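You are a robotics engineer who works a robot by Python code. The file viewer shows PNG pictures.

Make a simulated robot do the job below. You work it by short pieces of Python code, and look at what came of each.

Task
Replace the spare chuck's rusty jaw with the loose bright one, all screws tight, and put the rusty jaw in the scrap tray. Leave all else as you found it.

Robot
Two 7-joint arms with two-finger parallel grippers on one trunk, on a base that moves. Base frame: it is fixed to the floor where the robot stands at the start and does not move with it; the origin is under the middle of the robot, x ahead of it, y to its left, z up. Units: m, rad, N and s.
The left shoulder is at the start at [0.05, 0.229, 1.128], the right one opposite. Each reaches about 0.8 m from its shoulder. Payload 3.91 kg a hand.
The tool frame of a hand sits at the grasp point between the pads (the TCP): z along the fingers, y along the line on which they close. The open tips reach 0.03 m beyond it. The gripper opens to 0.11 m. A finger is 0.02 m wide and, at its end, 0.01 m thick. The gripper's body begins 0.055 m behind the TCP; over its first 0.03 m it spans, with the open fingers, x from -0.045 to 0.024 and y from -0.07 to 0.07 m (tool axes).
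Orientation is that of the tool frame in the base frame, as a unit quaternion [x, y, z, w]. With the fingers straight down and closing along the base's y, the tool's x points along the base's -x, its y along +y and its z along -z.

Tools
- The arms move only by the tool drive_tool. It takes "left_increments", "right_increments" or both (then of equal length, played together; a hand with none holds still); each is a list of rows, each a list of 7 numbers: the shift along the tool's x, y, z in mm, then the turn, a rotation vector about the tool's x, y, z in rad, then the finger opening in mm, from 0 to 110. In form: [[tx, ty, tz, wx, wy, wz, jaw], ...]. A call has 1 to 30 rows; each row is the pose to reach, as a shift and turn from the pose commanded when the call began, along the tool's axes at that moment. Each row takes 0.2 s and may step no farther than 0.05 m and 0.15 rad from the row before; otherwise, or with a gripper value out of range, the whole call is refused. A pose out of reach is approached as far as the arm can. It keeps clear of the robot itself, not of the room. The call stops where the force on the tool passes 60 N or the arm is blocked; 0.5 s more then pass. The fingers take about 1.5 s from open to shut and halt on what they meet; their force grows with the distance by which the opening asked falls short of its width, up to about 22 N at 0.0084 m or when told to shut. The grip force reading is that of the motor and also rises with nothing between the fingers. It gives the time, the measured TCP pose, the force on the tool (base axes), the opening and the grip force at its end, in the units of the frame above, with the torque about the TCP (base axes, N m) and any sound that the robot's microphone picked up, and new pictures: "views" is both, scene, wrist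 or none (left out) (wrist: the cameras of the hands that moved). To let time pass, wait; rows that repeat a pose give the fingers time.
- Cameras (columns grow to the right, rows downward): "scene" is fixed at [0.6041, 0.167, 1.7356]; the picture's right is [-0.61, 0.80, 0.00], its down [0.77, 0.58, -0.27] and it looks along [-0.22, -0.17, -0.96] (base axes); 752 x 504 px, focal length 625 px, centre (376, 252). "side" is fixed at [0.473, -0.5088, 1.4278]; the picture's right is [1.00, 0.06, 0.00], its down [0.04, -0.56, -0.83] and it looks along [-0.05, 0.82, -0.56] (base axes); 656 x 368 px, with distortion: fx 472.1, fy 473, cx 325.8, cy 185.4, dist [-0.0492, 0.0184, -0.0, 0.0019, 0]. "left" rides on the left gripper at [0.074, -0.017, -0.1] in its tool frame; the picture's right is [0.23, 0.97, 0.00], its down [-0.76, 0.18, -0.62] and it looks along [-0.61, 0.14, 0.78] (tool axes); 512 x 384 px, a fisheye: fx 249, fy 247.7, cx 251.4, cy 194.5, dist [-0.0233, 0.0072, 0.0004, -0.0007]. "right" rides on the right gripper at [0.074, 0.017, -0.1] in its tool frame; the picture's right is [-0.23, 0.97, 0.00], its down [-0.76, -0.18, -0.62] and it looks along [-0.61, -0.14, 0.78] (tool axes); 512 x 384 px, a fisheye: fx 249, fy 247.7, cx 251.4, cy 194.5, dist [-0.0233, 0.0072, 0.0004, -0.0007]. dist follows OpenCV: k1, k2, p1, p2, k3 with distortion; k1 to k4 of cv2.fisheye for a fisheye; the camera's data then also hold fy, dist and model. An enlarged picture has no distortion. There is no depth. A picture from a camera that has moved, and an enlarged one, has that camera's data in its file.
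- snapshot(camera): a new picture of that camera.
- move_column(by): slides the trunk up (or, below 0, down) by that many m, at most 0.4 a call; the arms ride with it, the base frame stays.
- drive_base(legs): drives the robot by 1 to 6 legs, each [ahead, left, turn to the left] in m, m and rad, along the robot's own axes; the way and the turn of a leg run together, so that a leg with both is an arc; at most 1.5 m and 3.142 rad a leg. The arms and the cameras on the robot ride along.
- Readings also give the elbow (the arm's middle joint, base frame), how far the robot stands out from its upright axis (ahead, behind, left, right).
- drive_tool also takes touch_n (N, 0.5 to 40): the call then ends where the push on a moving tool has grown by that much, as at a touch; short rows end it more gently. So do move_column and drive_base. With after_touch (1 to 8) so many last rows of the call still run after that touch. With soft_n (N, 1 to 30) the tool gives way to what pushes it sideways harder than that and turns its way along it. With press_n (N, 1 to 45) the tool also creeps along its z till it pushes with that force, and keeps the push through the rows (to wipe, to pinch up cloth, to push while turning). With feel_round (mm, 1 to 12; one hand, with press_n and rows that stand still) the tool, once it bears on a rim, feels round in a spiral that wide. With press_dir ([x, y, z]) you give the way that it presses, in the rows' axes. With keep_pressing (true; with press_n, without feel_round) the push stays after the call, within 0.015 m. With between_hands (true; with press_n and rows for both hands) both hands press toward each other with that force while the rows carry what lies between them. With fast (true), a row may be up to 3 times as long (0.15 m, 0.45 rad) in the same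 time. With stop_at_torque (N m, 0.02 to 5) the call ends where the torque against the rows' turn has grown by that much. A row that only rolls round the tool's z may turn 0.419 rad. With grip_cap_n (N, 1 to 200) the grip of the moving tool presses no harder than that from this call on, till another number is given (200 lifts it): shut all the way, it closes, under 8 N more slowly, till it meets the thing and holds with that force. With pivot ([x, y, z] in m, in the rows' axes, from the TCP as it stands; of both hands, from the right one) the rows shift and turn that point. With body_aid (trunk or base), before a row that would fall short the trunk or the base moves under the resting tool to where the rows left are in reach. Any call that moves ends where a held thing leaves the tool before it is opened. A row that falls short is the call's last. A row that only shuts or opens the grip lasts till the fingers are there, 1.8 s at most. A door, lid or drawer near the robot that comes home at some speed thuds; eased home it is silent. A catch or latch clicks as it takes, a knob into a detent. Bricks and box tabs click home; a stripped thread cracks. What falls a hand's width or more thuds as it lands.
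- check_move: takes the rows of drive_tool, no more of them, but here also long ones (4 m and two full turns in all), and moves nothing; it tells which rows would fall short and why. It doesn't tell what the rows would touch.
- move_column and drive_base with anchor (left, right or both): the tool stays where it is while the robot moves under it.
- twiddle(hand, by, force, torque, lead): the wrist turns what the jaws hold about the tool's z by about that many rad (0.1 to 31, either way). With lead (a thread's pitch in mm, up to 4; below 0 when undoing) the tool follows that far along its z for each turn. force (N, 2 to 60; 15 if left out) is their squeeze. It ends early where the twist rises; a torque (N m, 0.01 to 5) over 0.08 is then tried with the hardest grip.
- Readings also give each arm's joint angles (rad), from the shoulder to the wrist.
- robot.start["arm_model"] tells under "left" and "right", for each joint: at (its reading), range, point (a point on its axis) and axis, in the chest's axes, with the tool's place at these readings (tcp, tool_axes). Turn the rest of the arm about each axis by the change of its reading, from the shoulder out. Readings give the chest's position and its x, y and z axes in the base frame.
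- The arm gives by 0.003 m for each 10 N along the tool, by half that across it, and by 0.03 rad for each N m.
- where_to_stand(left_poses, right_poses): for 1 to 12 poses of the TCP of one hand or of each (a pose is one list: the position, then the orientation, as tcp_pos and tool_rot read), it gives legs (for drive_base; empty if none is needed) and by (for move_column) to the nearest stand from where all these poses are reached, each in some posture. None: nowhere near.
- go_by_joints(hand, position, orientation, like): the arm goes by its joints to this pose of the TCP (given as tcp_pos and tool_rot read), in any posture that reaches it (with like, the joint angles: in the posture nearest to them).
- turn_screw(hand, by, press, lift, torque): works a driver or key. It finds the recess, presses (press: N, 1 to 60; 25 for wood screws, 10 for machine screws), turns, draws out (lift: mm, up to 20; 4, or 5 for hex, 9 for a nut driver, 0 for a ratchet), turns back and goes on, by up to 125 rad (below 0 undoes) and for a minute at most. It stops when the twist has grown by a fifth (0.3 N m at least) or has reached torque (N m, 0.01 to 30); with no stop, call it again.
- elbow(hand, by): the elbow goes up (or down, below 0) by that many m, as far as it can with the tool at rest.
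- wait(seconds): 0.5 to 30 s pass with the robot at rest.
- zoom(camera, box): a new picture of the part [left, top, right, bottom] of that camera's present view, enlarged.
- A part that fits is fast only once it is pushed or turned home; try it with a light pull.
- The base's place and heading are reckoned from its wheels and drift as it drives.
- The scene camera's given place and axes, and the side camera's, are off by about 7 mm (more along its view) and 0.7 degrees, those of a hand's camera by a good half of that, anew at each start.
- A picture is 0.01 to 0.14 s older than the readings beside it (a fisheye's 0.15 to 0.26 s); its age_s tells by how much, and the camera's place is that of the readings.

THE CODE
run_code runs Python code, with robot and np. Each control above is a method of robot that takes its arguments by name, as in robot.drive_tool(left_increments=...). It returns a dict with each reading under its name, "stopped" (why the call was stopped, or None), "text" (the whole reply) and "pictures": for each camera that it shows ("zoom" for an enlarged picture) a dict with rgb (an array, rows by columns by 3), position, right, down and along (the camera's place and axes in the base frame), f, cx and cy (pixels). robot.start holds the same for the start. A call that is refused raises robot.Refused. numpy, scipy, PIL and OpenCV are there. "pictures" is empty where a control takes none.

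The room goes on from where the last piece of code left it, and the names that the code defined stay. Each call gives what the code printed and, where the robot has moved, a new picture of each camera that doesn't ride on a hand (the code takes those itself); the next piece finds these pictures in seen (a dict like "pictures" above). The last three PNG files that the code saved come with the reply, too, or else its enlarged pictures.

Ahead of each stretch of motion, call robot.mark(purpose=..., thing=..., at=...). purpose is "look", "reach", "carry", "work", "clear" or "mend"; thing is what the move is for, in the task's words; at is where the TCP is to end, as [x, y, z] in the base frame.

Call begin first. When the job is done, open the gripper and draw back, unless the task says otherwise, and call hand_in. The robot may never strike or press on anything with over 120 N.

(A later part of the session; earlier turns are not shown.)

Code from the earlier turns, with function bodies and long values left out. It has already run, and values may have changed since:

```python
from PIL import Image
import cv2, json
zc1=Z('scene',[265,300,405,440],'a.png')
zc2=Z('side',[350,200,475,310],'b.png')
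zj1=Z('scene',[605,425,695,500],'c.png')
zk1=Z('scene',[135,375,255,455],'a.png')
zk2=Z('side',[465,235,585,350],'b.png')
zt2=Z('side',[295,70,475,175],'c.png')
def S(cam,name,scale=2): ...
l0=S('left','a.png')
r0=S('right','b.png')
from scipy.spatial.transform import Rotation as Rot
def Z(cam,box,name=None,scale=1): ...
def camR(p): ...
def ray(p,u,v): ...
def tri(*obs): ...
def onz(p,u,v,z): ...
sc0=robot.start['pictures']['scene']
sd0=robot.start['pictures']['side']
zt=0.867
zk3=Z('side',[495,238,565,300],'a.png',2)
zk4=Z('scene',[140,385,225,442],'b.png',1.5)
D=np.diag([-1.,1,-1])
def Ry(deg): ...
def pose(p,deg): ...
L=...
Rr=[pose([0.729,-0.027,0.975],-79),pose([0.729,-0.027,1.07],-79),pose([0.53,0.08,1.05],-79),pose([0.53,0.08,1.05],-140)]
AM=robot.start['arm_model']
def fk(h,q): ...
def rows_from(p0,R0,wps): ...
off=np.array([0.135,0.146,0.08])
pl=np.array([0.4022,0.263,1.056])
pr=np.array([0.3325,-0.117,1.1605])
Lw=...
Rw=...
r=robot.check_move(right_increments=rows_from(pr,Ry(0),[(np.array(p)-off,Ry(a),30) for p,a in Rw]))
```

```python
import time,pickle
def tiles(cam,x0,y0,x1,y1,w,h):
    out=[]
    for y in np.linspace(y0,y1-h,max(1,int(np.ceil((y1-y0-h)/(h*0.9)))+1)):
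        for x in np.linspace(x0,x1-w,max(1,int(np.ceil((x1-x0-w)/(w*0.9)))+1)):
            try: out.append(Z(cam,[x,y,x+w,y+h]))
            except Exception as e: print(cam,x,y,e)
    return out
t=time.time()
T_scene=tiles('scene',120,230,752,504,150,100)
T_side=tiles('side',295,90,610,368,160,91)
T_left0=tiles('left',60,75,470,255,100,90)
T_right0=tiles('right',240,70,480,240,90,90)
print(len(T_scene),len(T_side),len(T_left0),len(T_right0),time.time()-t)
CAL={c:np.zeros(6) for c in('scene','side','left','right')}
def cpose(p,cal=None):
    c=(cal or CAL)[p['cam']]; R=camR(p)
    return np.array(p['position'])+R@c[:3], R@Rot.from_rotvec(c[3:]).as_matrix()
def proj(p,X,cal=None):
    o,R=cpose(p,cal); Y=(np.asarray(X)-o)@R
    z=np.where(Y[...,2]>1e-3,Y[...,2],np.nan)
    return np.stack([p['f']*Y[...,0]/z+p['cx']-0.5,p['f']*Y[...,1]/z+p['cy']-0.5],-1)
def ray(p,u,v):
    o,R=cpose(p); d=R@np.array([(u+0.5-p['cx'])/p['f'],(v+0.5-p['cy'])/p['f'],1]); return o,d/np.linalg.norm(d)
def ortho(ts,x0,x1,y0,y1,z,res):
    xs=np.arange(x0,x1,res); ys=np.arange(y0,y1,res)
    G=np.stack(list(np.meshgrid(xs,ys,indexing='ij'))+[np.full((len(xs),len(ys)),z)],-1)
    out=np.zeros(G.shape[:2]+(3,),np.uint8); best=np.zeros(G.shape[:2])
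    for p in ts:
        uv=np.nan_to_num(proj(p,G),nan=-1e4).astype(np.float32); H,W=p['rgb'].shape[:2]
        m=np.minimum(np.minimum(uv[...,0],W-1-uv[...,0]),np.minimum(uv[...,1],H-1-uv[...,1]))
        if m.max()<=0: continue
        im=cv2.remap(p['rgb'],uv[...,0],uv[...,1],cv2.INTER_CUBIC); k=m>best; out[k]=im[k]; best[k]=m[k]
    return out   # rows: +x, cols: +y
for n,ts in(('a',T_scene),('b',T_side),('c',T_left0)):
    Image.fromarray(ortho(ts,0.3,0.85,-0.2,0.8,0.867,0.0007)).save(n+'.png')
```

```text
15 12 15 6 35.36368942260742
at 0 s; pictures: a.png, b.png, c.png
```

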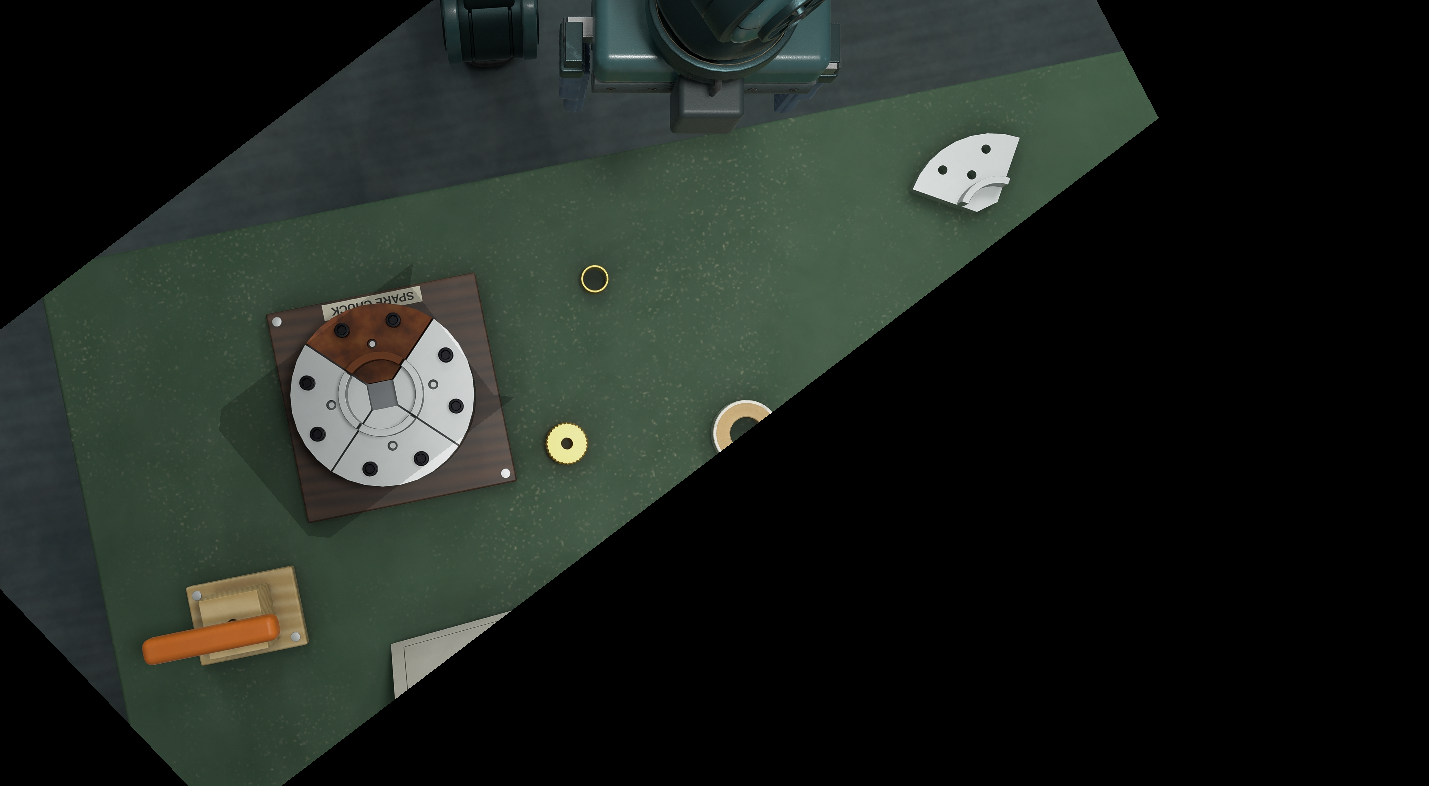

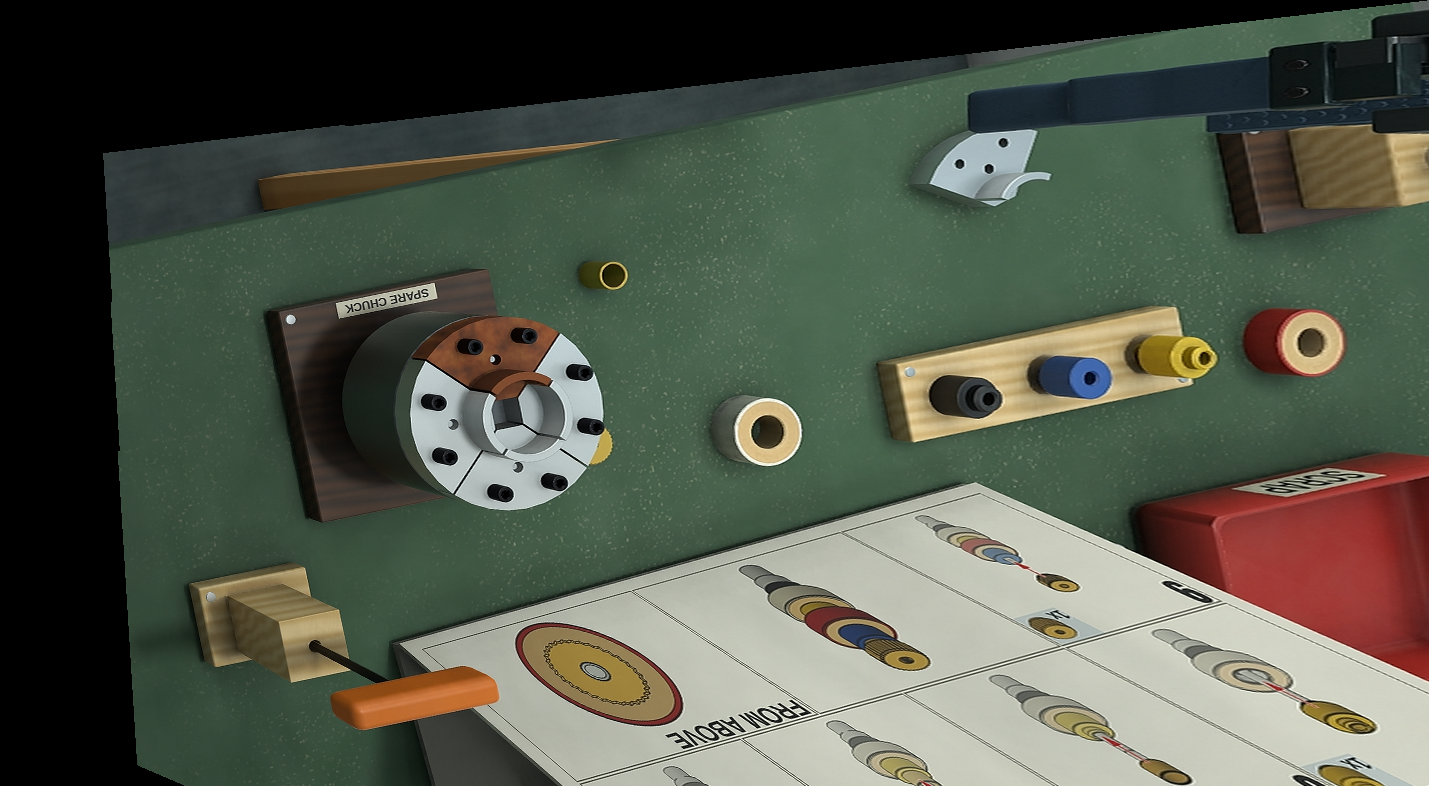

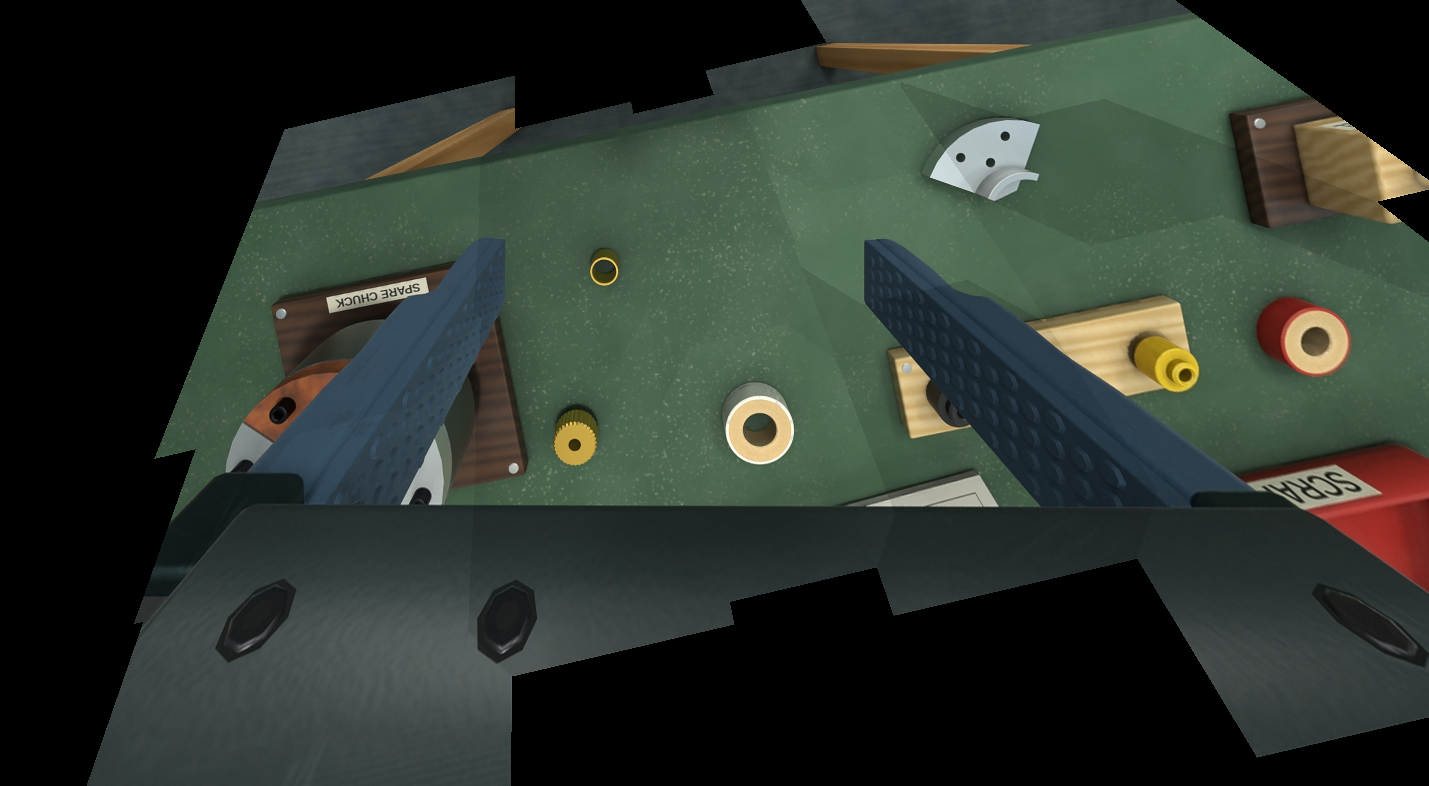

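```python
robot.mark(purpose='reach',thing='T-handle hex key (step up to the bench)',at=[0.467,0.029,1.24])
r=robot.move_column(by=0.08); print(r['stopped'])
r=robot.drive_base(legs=[[0.135,0.146,0.0]]); print(r['text']); last=r
```

```text
None
clock: 3.6
left_tcp_pos: [0.5386, 0.4109, 1.1353]
left_tool_rot: [-0.002, 1.0, 0.0, 0.0]
left_ft_force: [1.0, 0.3, -0.2]
left_ft_torque: [0.0, 0.0, -0.01]
left_grip_width: 0.1102
left_finger_force: 0.1
left_joint angles: [1.641, 1.03, -1.264, 1.962, -1.391, 1.894, -2.175]
left_elbow: [0.3618, 0.6343, 1.2253]
right_tcp_pos: [0.4698, 0.0296, 1.2408]
right_tool_rot: [-0.001, 1.0, 0.001, 0.0]
right_ft_force: [-0.5, -0.7, 0.2]
right_ft_torque: [0.01, -0.01, -0.02]
right_grip_width: 0.1099
right_finger_force: 0.1
right_joint angles: [1.862, 0.579, -1.127, 1.946, -1.08, 2.009, -1.606]
right_elbow: [0.4454, -0.2364, 1.2914]
trunk travel left (down, up): [-0.428, 0.075]
robot x, y, heading: [0.1405, 0.1486, 0.007]
stands out: [0.449, 0.295, 0.552, 0.452]
chest position: [0.1353, 0.1457, 1.2087]
chest axes: [[1.0, 0.002, 0.0004], [-0.002, 1.0, 0.0005], [-0.0004, -0.0005, 1.0]]
at 4 s; pictures: scene, side
```

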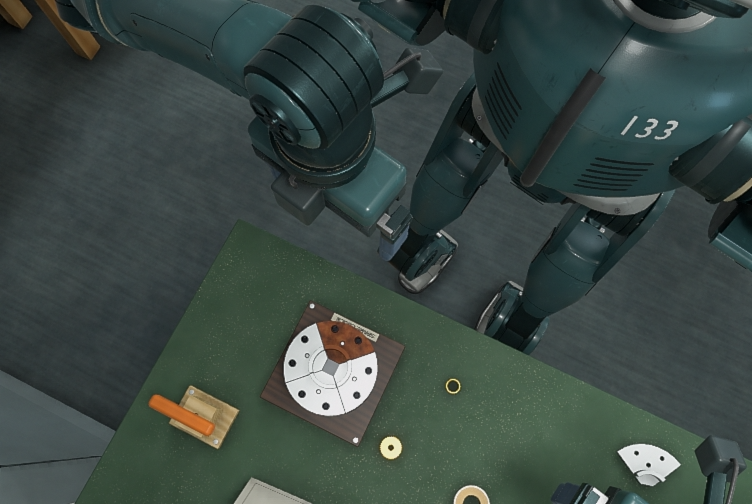

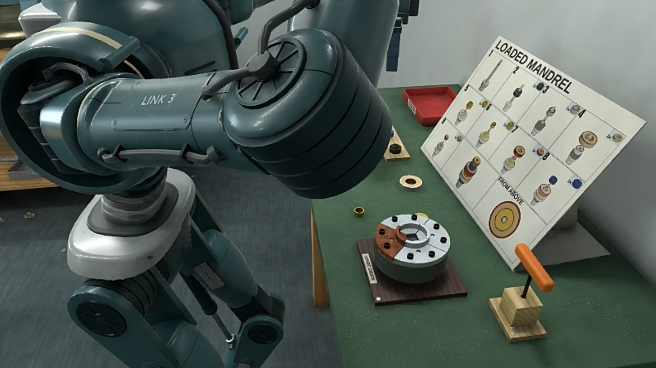

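```python
from scipy.optimize import least_squares
VIEWS={}
def addview(name,cam,ts,epoch=1): VIEWS[name]=dict(cam=cam,ts=ts,epoch=epoch)
addview('scene','scene',T_scene);addview('side','side',T_side);addview('L0','left',T_left0,0);addview('R0','right',T_right0,0)
addview('L1','left',tiles('left',60,20,460,255,110,90))
addview('R1','right',tiles('right',130,40,470,250,100,80))
l1=S('left','a.png'); r1=S('right','b.png')
ZT=0.867; RES=0.0004; BX=(0.3,0.9,-0.2,0.8)
def feat(v):
    im=ortho(v['ts'],*BX,ZT,RES).astype(np.float32)
    b=cv2.GaussianBlur(im,(0,0),2.5)
    m=((b[...,1]>b[...,0]*1.12)&(b[...,1]>b[...,2]*1.08)&(b[...,1]>25)).astype(np.uint8)
    m=cv2.erode(cv2.morphologyEx(m,cv2.MORPH_CLOSE,np.ones((5,5))),np.ones((13,13)))
    g=np.log(im[...,0]+im[...,1]+10); g=cv2.GaussianBlur(g,(0,0),1.2)-cv2.GaussianBlur(g,(0,0),5)
    v['g']=np.clip(g,-0.1,0.3)*m; v['m']=m; v['o'],v['R']=cpose(v['ts'][0]); v['z']=ZT
def match(a,b,search=45,h=32,step=40):
    A,B=VIEWS[a],VIEWS[b]
    for v in(A,B):
        if 'g' not in v: feat(v)
    P=[];Q=[];H,W=A['g'].shape;s=search+h
    for i in range(s,H-s,step):
        for j in range(s,W-s,step):
            if A['m'][i-h:i+h,j-h:j+h].mean()<0.95 or B['m'][i-h:i+h,j-h:j+h].mean()<0.6: continue
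            c=cv2.matchTemplate(B['g'][i-s:i+s,j-s:j+s],A['g'][i-h:i+h,j-h:j+h],cv2.TM_CCOEFF_NORMED)
            y,x=np.unravel_index(c.argmax(),c.shape)
            if c[y,x]<0.6 or min(x,y)==0 or max(x,y)==2*search: continue
            dy=0.5*(c[y-1,x]-c[y+1,x])/(c[y-1,x]-2*c[y,x]+c[y+1,x]-1e-9); dx=0.5*(c[y,x-1]-c[y,x+1])/(c[y,x-1]-2*c[y,x]+c[y,x+1]-1e-9)
            P.append([i-0.5,j-0.5]);Q.append([i-0.5+y+dy-search,j-0.5+x+dx-search])
    if len(P)<8: print(a,b,'few',len(P)); return
    P=np.array(P);Q=np.array(Q); Hm,k=cv2.findHomography(P,Q,cv2.RANSAC,1.2); k=k.ravel()>0
    def dirs(v,P):
        X=np.c_[BX[0]+P[:,0]*RES,BX[2]+P[:,1]*RES,np.full(len(P),v['z'])]; d=(X-v['o'])@v['R']; return d/np.linalg.norm(d,axis=1)[:,None]
    e=cv2.perspectiveTransform(P[k][None],Hm)[0]-Q[k]
    print(a,b,len(P),k.sum(),'rms mm',round(e.std()*RES*1000,3))
    if k.sum()>=8: MATCH[a,b]=(dirs(A,P[k]),dirs(B,Q[k]))
MATCH={}
for a,b in[('scene','side'),('scene','L0'),('side','L0'),('scene','R0'),('scene','L1'),('L0','L1'),('scene','R1')]: match(a,b)
```

```text
scene side 298 298 rms mm 0.044
scene L0 192 192 rms mm 0.038
side L0 282 281 rms mm 0.06
scene R0 246 246 rms mm 0.065
scene L1 162 162 rms mm 0.038
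L0 L1 228 227 rms mm 0.054
scene R1 307 307 rms mm 0.061
at 4 s; pictures: a.png, b.png
```

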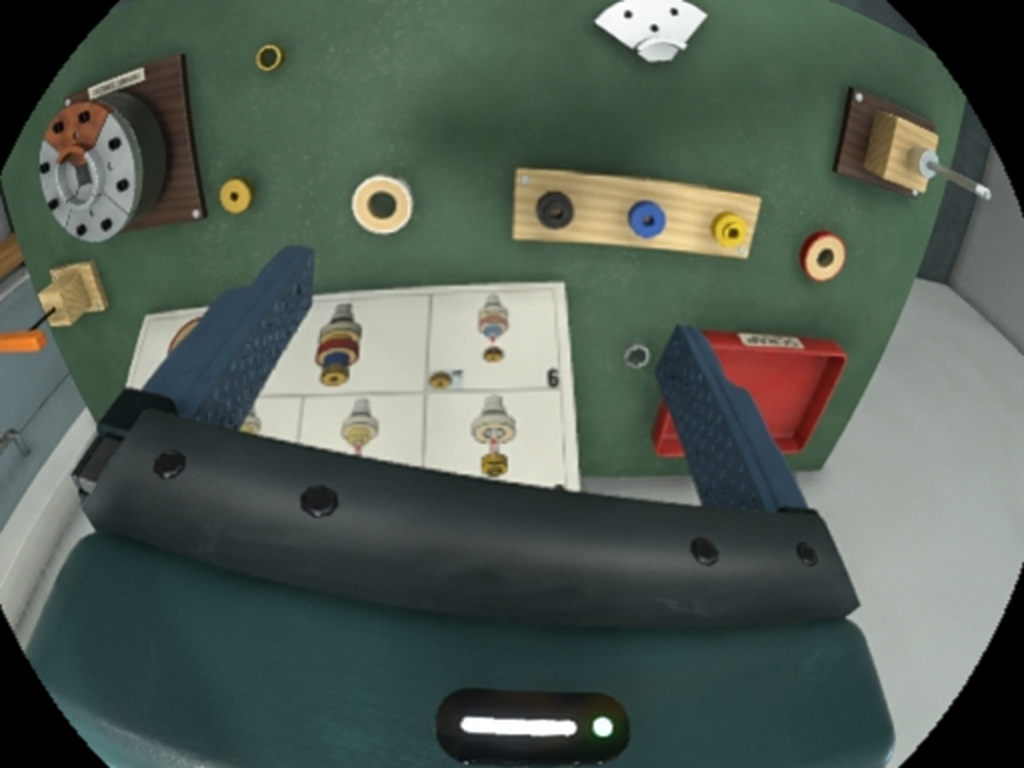

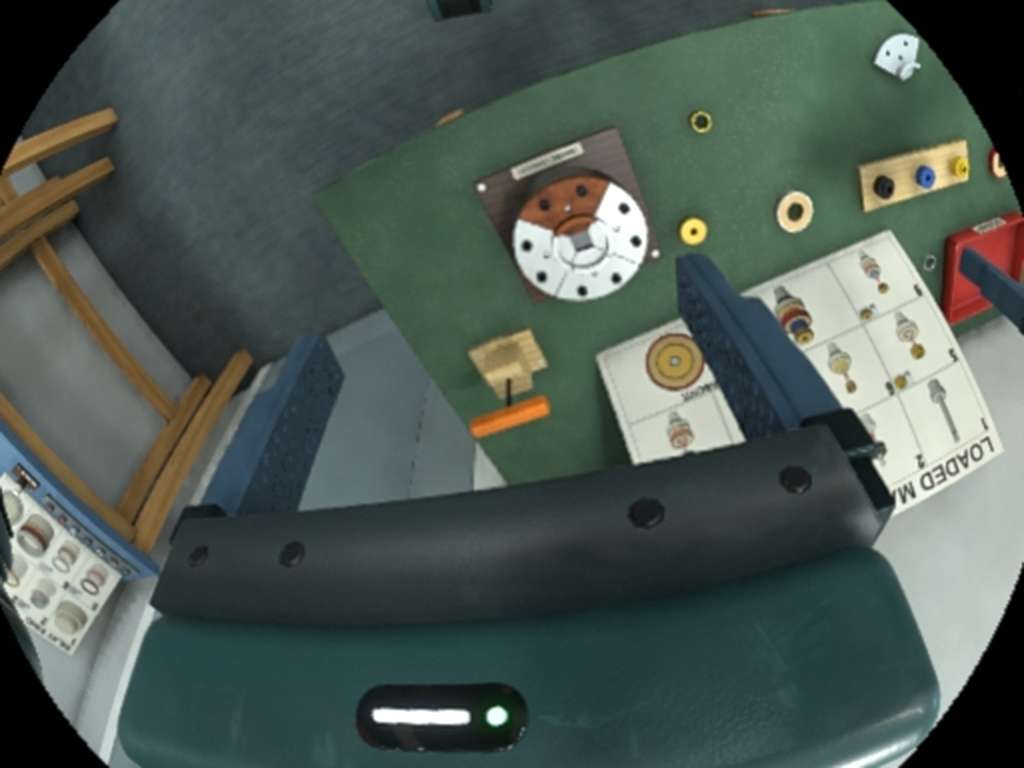

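```python
def nominal(v):
    p=v['ts'][0]; return np.array(p['position']),camR(p)
def BA(verbose=True):
    global ZT
    names=list(VIEWS); hv=[n for n in names if VIEWS[n]['cam'] in('left','right')]; cams=['scene','side','left','right']
    NOM={n:nominal(VIEWS[n]) for n in names}
    M={k:(a[::max(1,len(a)//60)],b[::max(1,len(a)//60)]) for k,(a,b) in MATCH.items()}
    def poses(x):
        out={}
        for n in names:
            v=VIEWS[n]; c=x[6*cams.index(v['cam']):][:6].copy(); o,R=NOM[n]
            if n in hv: c=c+x[28+6*hv.index(n):][:6]
            o=o+R@c[:3]; R=R@Rot.from_rotvec(c[3:]).as_matrix()
            if v['epoch']==0 or n in('scene','side'):
                E=Rot.from_rotvec([0,0,x[26]]).as_matrix(); o=E@o+[x[24],x[25],0]; R=E@R
            out[n]=(o,R)
        return out
    def res(x):
        P=poses(x); z=0.867+x[27]; r=[]
        for (a,b),(da,db) in M.items():
            X=[]
            for n,d in((a,da),(b,db)):
                o,R=P[n]; w=d@R.T; X.append((o+w*((z-o[2])/w[:,2])[:,None])[:,:2])
            r.append(((X[0]-X[1])/0.00012).ravel())
        s=np.array([.005,.005,.009,.009,.009,.009])
        r+=[x[0:6]/s,x[6:12]/s,x[12:18]/(s*.55),x[18:24]/(s*.55),x[24:27]/[.005,.005,.01],x[28:]/np.tile([.0004]*3+[.0012]*3,len(hv))]
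        return np.concatenate(r)
    sol=least_squares(res,np.zeros(28+6*len(hv)),x_scale=1e-3); x=sol.x
    sd=np.sqrt(np.diag(np.linalg.inv(sol.jac.T@sol.jac)))
    ZT=0.867+x[27]; P=poses(x)
    for n in names:
        VIEWS[n]['pose']=P[n]
        for t in VIEWS[n]['ts']: t['pose']=P[n]
    for i,c in enumerate(cams):
        if i<2:
            o,R=NOM[c]; CAL[c]=np.r_[R.T@(P[c][0]-o),Rot.from_matrix(R.T@P[c][1]).as_rotvec()]
        else: CAL[c]=x[6*i:6*i+6].copy()
        if verbose: print(c,1000*x[6*i:6*i+6].round(5),'sd',(1000*sd[6*i:6*i+6]).round(1))
    print('odo',1000*x[24:27],'ZT',ZT,sd[27],'rms',np.sqrt(np.mean(sol.fun**2)))
    if verbose:
        for i,n in enumerate(hv): print(n,(1000*x[28+6*i:][:6]).round(2))
def cpose(p,cal=None):
    if 'pose' in p: return p['pose']
    c=(cal or CAL)[p['cam']]; R=camR(p)
    return np.array(p['position'])+R@c[:3], R@Rot.from_rotvec(c[3:]).as_matrix()
BA()
for p,c in((zc1,'scene'),(zc2,'side'),(zj1,'scene'),(zk1,'scene'),(zk2,'side'),(zt2,'side')): p['cam']=c
def chuckpts():
    for n,a,b in [('sA',(375,102),(240,149)),('sB',(459,144),(223,102)),('pin',(403,156),(256,132)),('s4',(454,343),(332,53)),('s7',(221,227),(392,178))]:
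        print(n,*tri((zc1,*a),(zc2,*b)))
chuckpts()
zk5=Z('right',[225,155,290,225],'a.png',2)
zf1=Z('right',[135,155,195,215],'b.png',2)
zf2=Z('right',[325,115,385,175],'c.png',2)
```

```text
scene [ 2.28 -3.51 -2.37 -1.5   6.63 -4.63] sd [2.1 2.3 3.1 0.5 0.8 2.7]
side [-1.04  1.08  5.3   2.59 -2.53  1.44] sd [2.5 2.3 3.  0.1 2.3 1.6]
left [-1.48  1.76  2.44  1.52 -1.68 -3.85] sd [2.  1.8 2.7 0.9 1.9 2.3]
right [ 0.67 -0.92 -0.41 -6.37  0.58  2.  ] sd [1.9 1.8 2.6 0.9 1.9 2.3]
odo [-1.0407 -0.9856  0.1041] ZT 0.8627558002575043 0.002925946294498821 rms 0.453423847950319
L0 [-0.16 -0.11 -0.06 -1.46  0.82  0.56]
R0 [ 0.19  0.22 -0.17 -0.29  0.77  0.99]
L1 [ 0.13  0.15  0.07  1.55 -0.91 -0.79]
R1 [-0.18 -0.24  0.17 -0.08 -0.74 -0.87]
sA [0.5291 0.0533 0.9366] [np.float64(0.02), np.float64(0.02)]
sB [0.5226 0.0864 0.9368] [np.float64(0.09), np.float64(0.09)]
pin [0.5378 0.0725 0.9308] [np.float64(0.09), np.float64(0.09)]
s4 [0.5781 0.1276 0.9369] [np.float64(0.29), np.float64(0.29)]
s7 [0.5966 0.0378 0.9365] [np.float64(0.18), np.float64(0.18)]
at 4 s; pictures: a.png, b.png, c.png
```

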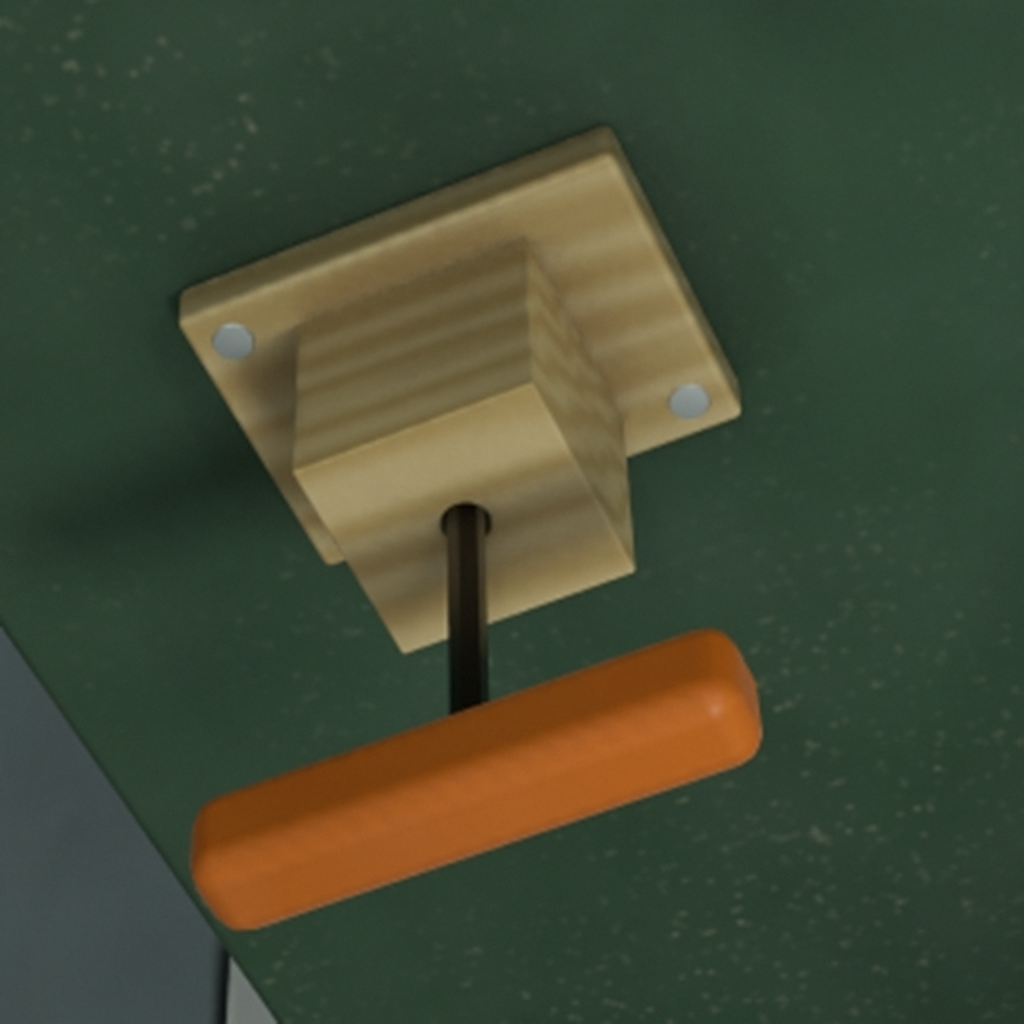

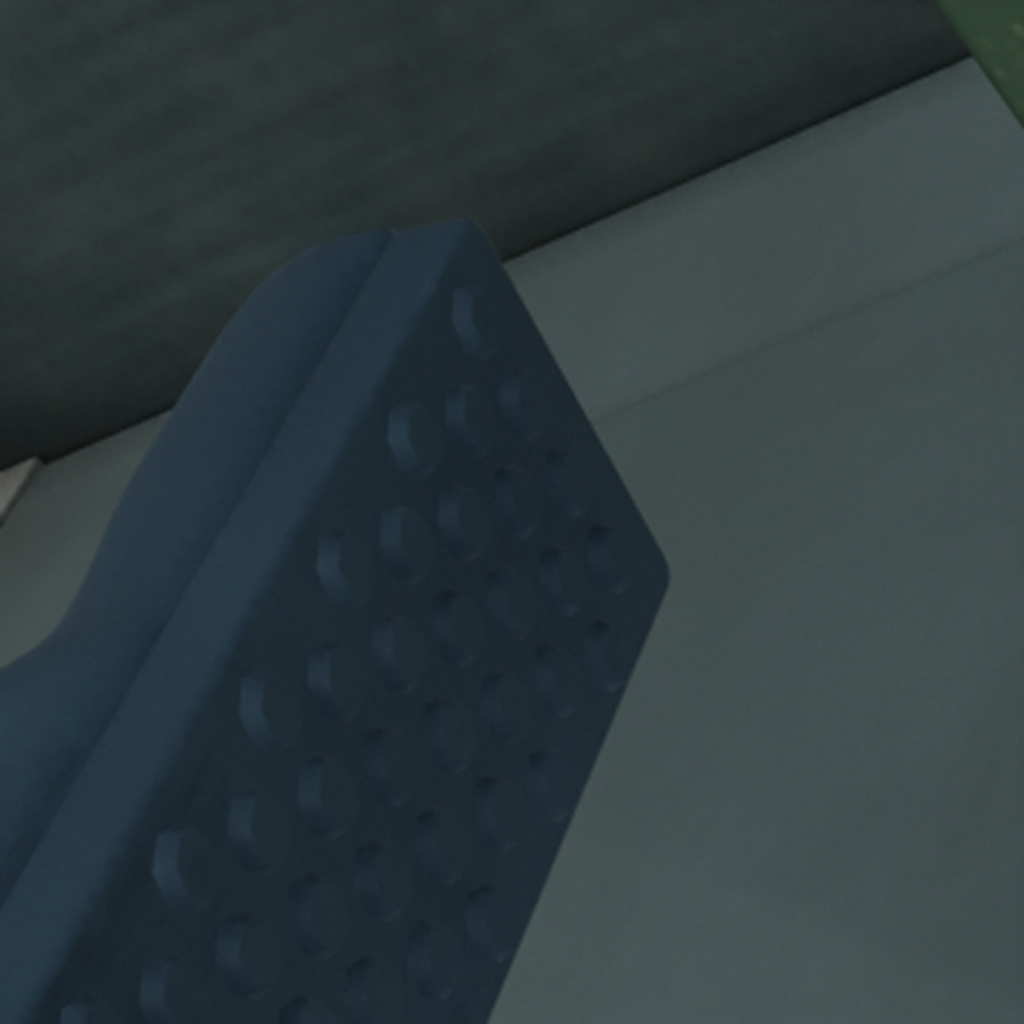

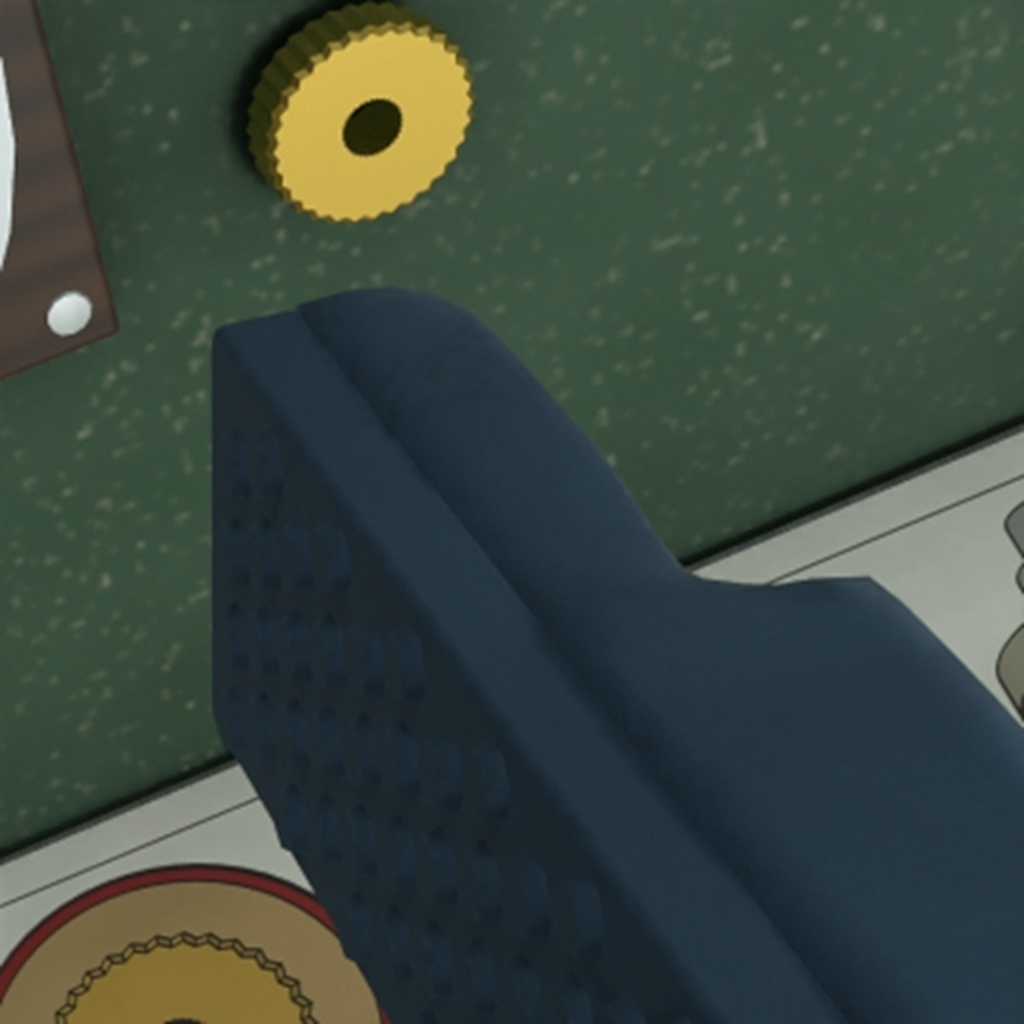

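```python
zk5['pose']=VIEWS['R1']['pose']
def orange_hull(p):
    im=p['rgb'].astype(np.float32); m=((im[...,0]-im[...,1])>22)&(im[...,0]>1.35*im[...,1])&(im[...,2]<0.62*im[...,0])
    n,lab,st,_=cv2.connectedComponentsWithStats(m.astype(np.uint8)); k=1+st[1:,4].argmax(); y,x=np.nonzero(lab==k)
    return cv2.convexHull(np.c_[x,y].astype(np.float32))[:,0]
ang=np.linspace(0,2*np.pi,72,endpoint=False); U=np.c_[np.cos(ang),np.sin(ang)]
i=np.arange(600); zz=1-2*(i+.5)/600; SP=np.c_[np.sqrt(1-zz**2)*np.cos(i*2.39996),np.sqrt(1-zz**2)*np.sin(i*2.39996),zz]
CN=np.array([[a,b,c] for a in(-1,1) for b in(-1,1) for c in(-1,1)])
def fit_handle(ps,x0):
    Hs=[(orange_hull(p)@U.T).max(0)+0.3 for p in ps]
    def res(x):
        R=Rot.from_euler('xyz',x[3:6]).as_matrix(); P=((CN*(x[6:9]-x[9]))[:,None]+SP*x[9]).reshape(-1,3)@R.T+x[:3]
        return np.concatenate([(proj(p,P)@U.T).max(0)-h for p,h in zip(ps,Hs)])
    s=least_squares(res,x0,x_scale=1e-3); print('rms px',s.fun.std()); return s.x
hx=fit_handle([zk3,zk4,zk5],[0.724,-0.022,0.975,0,0,0.19,0.009,0.043,0.009,0.004]); print(hx[:3],np.degrees(hx[3:6]),hx[6:]*1000)
KH=tri((zk1,384,254),(zk3,575/2,699/2),(zk5,466/2,522/2)); print('stand hole',KH)
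# nominal mounts
MOUNT={}
for h,s in(('left',-1),('right',1)):
    az=np.radians(13.17); el=np.arcsin(0.6225)
    rt=np.array([-s*np.sin(az),np.cos(az),0]); al=np.array([-np.sin(el)*np.cos(az),-s*np.sin(el)*np.sin(az),np.cos(el)])
    MOUNT[h]=(np.array([0.0736,s*0.0172,-0.1]),np.stack([rt,np.cross(al,rt),al],1))
def tool_of(p):
    t,M=MOUNT[p['cam']]; R=camR(p)@M.T; return np.array(p['position'])-R@t,R
def now(h):
    p=robot.snapshot(camera=h)['pictures'][h]; p['cam']=h; return tool_of(p)
def ypr(R): return Rot.from_matrix(R@D).as_euler('xyz',degrees=True)
for h in('left','right'):
    p,R=now(h); print(h,p,ypr(R),last[h+'_tcp_pos'],ypr(Rot.from_quat(last[h+'_tool_rot']).as_matrix()))
p,R=now('right')
for z,y in((zf1,-0.055),(zf2,0.055)):
    print([2*proj(z,p+R@[x,y,0.03]) for x in(0.01,-0.01)],z['f'])
```

```text
rms px 0.5252754240785346
[ 0.7234 -0.0213  0.9711] [-0.1393  0.1551 11.5534] [ 7.8884 41.6535  8.7457  4.9123]
stand hole (array([ 0.7227, -0.0213,  0.9126]), [np.float64(0.8), np.float64(0.62), np.float64(0.23)])
left [0.5389 0.4101 1.1354] [ 0.0868 -0.0702  0.0921] [0.5386, 0.4109, 1.1353] [0.     0.     0.2292]
right [0.4703 0.0293 1.2409] [ 0.1296 -0.0717  0.0513] [0.4698, 0.0296, 1.2408] [ 0.1146 -0.0001  0.1146]
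[array([497.6272, 194.602 ]), array([701.9577, 567.5978])] 1816.5
[array([215.2917, 311.1505]), array([215.6112, 716.5962])] 1597.0
at 4 s; pictures: none, as the robot has not moved
```

```python
from scipy.spatial.transform import Slerp
from scipy.ndimage import gaussian_filter1d
JAW={'left':110.,'right':110.}; LOG=[]
def plan(h,wps,v=0.04,w=0.13,blend=0.02,n=None,start=None,minrows=2):
    p0,R0=start or now(h)
    P=np.array([p0]+[np.array(a[0],float) for a in wps]); Rs=Rot.from_matrix([R0]+[a[1] for a in wps]); J=np.array([JAW[h]]+[a[2] for a in wps],float)
    d=np.maximum(np.linalg.norm(np.diff(P,axis=0),axis=1)/v,(Rs[:-1].inv()*Rs[1:]).magnitude()/w)+1e-6
    s=np.r_[0,np.cumsum(d)]; N=1500; t=np.linspace(0,s[-1],N)
    X=np.c_[np.stack([np.interp(t,s,P[:,k]) for k in range(3)],1),(Rs[0].inv()*Slerp(s,Rs)(np.clip(t,0,s[-1]))).as_rotvec(),np.interp(t,s,J)]
    if len(wps)>1 and blend>0:
        sg=min(blend/v/s[-1]*N,N/8); Xp=np.r_[2*X[0]-X[:0:-1],X,2*X[-1]-X[-2::-1]]; X=gaussian_filter1d(Xp,sg,axis=0)[N-1:2*N-1]
    if n is None: n=max(minrows,int(np.ceil(s[-1]+2)) if s[-1]>2 else int(np.ceil(2*np.sqrt(2*s[-1]))))
    k=np.arange(n)+0.5; vel=np.minimum(1,np.minimum(k,n-k)/2); u=np.cumsum(vel)/vel.sum()*s[-1]
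    Y=np.stack([np.interp(u,t,X[:,k]) for k in range(7)],1)
    Y[:,:3]=(Y[:,:3]-p0)@R0*1000; Y[:,6]=np.clip(Y[:,6],0,110)
    return np.round(Y,5).tolist()
def report(h,r):
    p,R=now(h); LOG.append((h,p,R,np.array(r[h+'_tcp_pos']),np.array(r[h+'_tool_rot'])))
    print(h,'t',r['clock'],'stop',r['stopped'],'| pos',p,'rpy',ypr(R).round(2),'F',r[h+'_ft_force'],'T',r[h+'_ft_torque'],'w',r[h+'_grip_width'],'gf',r[h+'_finger_force'],'q',r[h+'_joint angles'])
    ex=[l for l in r['text'].split('\n') if not l.startswith(('left_','right_','clock','trunk t','robot x','stands','chest'))]
    if ex: print('   ',ex)
    return p,R
def go(h,wps,v=0.04,w=0.13,blend=0.02,minrows=2,**kw):
    global last
    rows=plan(h,wps,v,w,blend,minrows=minrows)
    c=robot.check_move(**{h+'_increments':rows})
    if 'every row is in reach' not in c['text']: print('CHECK:',c['text']); raise RuntimeError('not in reach')
    last=robot.drive_tool(**{h+'_increments':rows},**kw); JAW[h]=rows[-1][6]
    return report(h,last)
def grip(h,j,**kw):
    global last
    last=robot.drive_tool(**{h+'_increments':[[0,0,0,0,0,0,float(j)]]},**kw); JAW[h]=float(j); return report(h,last)
KEY0=hx[:3].copy(); KYAW=np.degrees(hx[5])-90
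robot.mark(purpose='reach',thing='T-handle hex key',at=list(map(float,KEY0)))
go('right',[(KEY0+[-0.01,0,0.10],Ry(KYAW),42),(KEY0+[0,0,0.055],Ry(KYAW),42)])
r2=S('right','a.png')
```

```text
right t 6.9 stop None | pos [ 0.7238 -0.0195  1.026 ] rpy [ -0.08   0.09 -78.54] F [0.2, -0.3, 0.0] T [0.0, 0.02, 0.02] w 0.0432 gf 0.1 q [1.681, 0.424, -1.759, 1.11, -1.414, 1.489, -1.098]
    ["right joints allow a turn about the tool's z of: [4.189, -1.92]"]
at 7 s; pictures: scene, side, a.png
```

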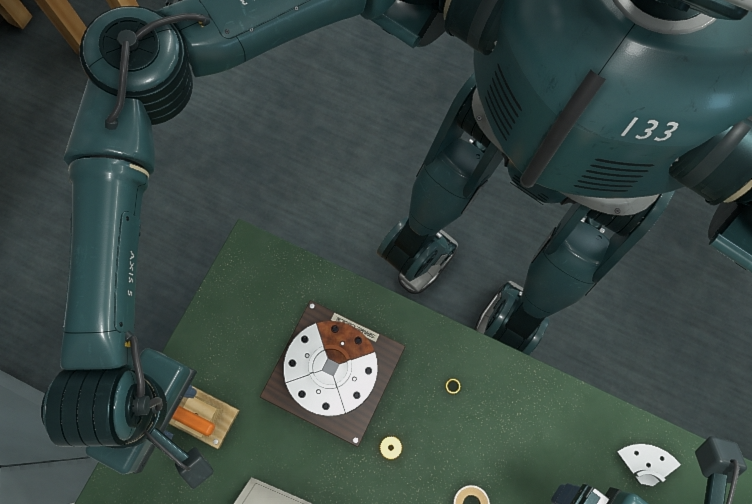

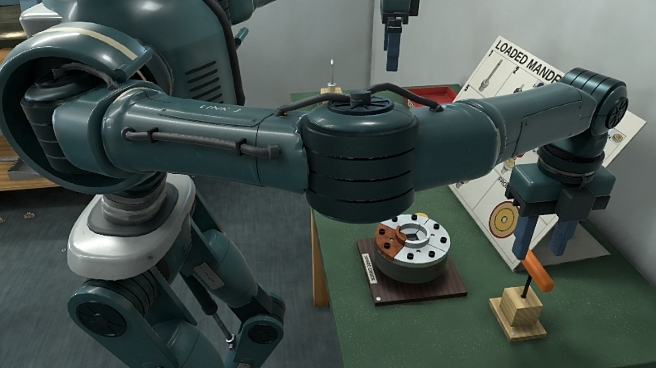

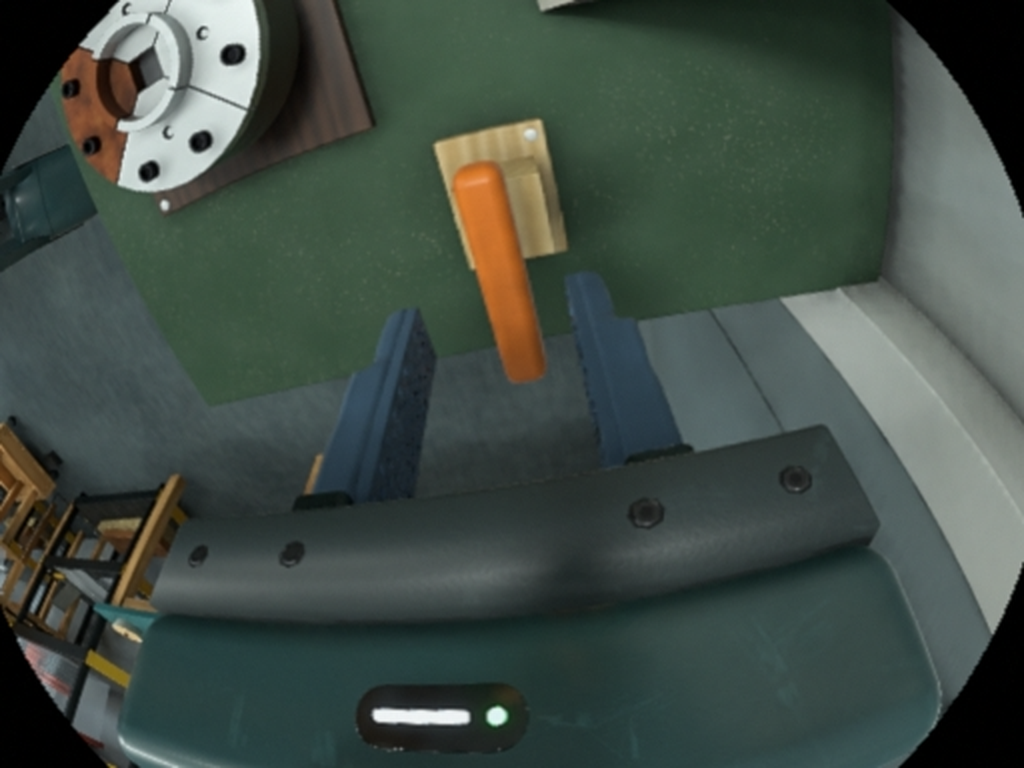

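```python
addview('R2','right',tiles('right',50,5,440,200,100,80))
match('scene','R2');match('side','R2');match('R1','R2')
BA(); chuckpts(); zk5['pose']=VIEWS['R1']['pose']
hx=fit_handle([zk3,zk4,zk5],hx); print(hx[:3],np.degrees(hx[3:6]),hx[6:]*1000)
def pix(cam,X):
    p=robot.snapshot(camera=cam)['pictures'][cam]; p['cam']=cam; o,R=cpose(p); Y=((np.array(X)-o)@R).reshape(1,1,3)
    K=np.array([[p['f'],0,p['cx']],[0,p.get('fy',p['f']),p['cy']],[0,0,1]])
    if p.get('model')=='fisheye': return cv2.fisheye.projectPoints(Y,np.zeros(3),np.zeros(3),K,np.array(p['dist']))[0][0,0],p
    return cv2.projectPoints(Y,np.zeros(3),np.zeros(3),K,np.array(p.get('dist',np.zeros(5))))[0][0,0],p
def ZA(cam,X,size=64):
    uv,p=pix(cam,X); H,W=p['rgb'].shape[:2]; u=np.clip(uv[0],size/2,W-size/2); v=np.clip(uv[1],size/2,H-size/2)
    return Z(cam,[u-size/2,v-size/2,u+size/2,v+size/2])
def show(p,name,lines=(),pts=(),scale=2,gamma=1.0):
    im=cv2.resize(p['rgb'],None,fx=scale,fy=scale,interpolation=cv2.INTER_CUBIC)
    if gamma!=1: im=(255*(im/255.)**gamma).astype(np.uint8)
    for l in lines:
        uv=(proj(p,np.array(l))+0.5)*scale-0.5
        if np.isfinite(uv).all(): cv2.polylines(im,[np.round(uv*16).astype(np.int32)],False,(255,255,0),1,cv2.LINE_AA,4)
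    for X in pts:
        uv=(proj(p,np.array(X))+0.5)*scale-0.5
        if np.isfinite(uv).all(): cv2.drawMarker(im,tuple(int(round(a)) for a in uv),(255,0,255),cv2.MARKER_CROSS,12,1)
    Image.fromarray(im).save(name)
def padlines(h,w):
    p,R=now(h); return [np.array([[.01,s*w/2,0],[.01,s*w/2,.03],[-.01,s*w/2,.03],[-.01,s*w/2,0]])@R.T+p for s in(-1,1)]
p,R=now('right'); PLN=padlines('right',0.0425)
z1=ZA('side',p+[0,0,-0.03]); show(z1,'a.png',PLN,gamma=.7)
z2=ZA('right',p+[0,0,-0.03],130); show(z2,'b.png',PLN,gamma=.7)
```

```text
scene R2 127 126 rms mm 0.045
side R2 112 112 rms mm 0.051
R1 R2 136 136 rms mm 0.083
scene [ 1.16 -1.5  -2.05 -1.91  6.21 -5.84] sd [1.3 1.3 2.5 0.4 0.8 2.5]
side [ 2.34  2.02  5.68  2.58 -3.69  0.79] sd [0.9 1.9 1.5 0.1 2.2 1.5]
left [-1.94  2.95  4.79  1.54 -1.43 -4.22] sd [1.2 1.7 2.2 0.8 1.8 2.1]
right [ 1.1   0.45  2.01 -6.37  2.16 -0.19] sd [0.7 1.5 1.9 0.7 1.7 2.1]
odo [-1.2352 -0.4225 -1.5685] ZT 0.8615356825776659 0.0024097030457978265 rms 0.4848261573708241
L0 [-0.14 -0.22 -0.14 -1.44  1.36 -0.09]
R0 [ 0.23  0.26 -0.08 -0.29  0.02  2.17]
L1 [ 0.09  0.28  0.17  1.53 -1.44 -0.16]
R1 [-0.15 -0.35  0.11  0.04 -2.43  1.69]
R2 [-0.05  0.09 -0.02 -0.12  2.54 -3.88]
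sA [0.5316 0.0532 0.9354] [np.float64(0.04), np.float64(0.04)]
sB [0.5251 0.0863 0.9356] [np.float64(0.07), np.float64(0.07)]
pin [0.5403 0.0724 0.9296] [np.float64(0.11), np.float64(0.11)]
s4 [0.5806 0.1275 0.9357] [np.float64(0.27), np.float64(0.27)]
s7 [0.5991 0.0377 0.9353] [np.float64(0.16), np.float64(0.16)]
rms px 0.5155027918575225
[ 0.7259 -0.0215  0.9699] [-0.1353  0.1284 11.5338] [ 7.8941 41.6725  8.7409  4.9176]
at 7 s; pictures: a.png, b.png
```

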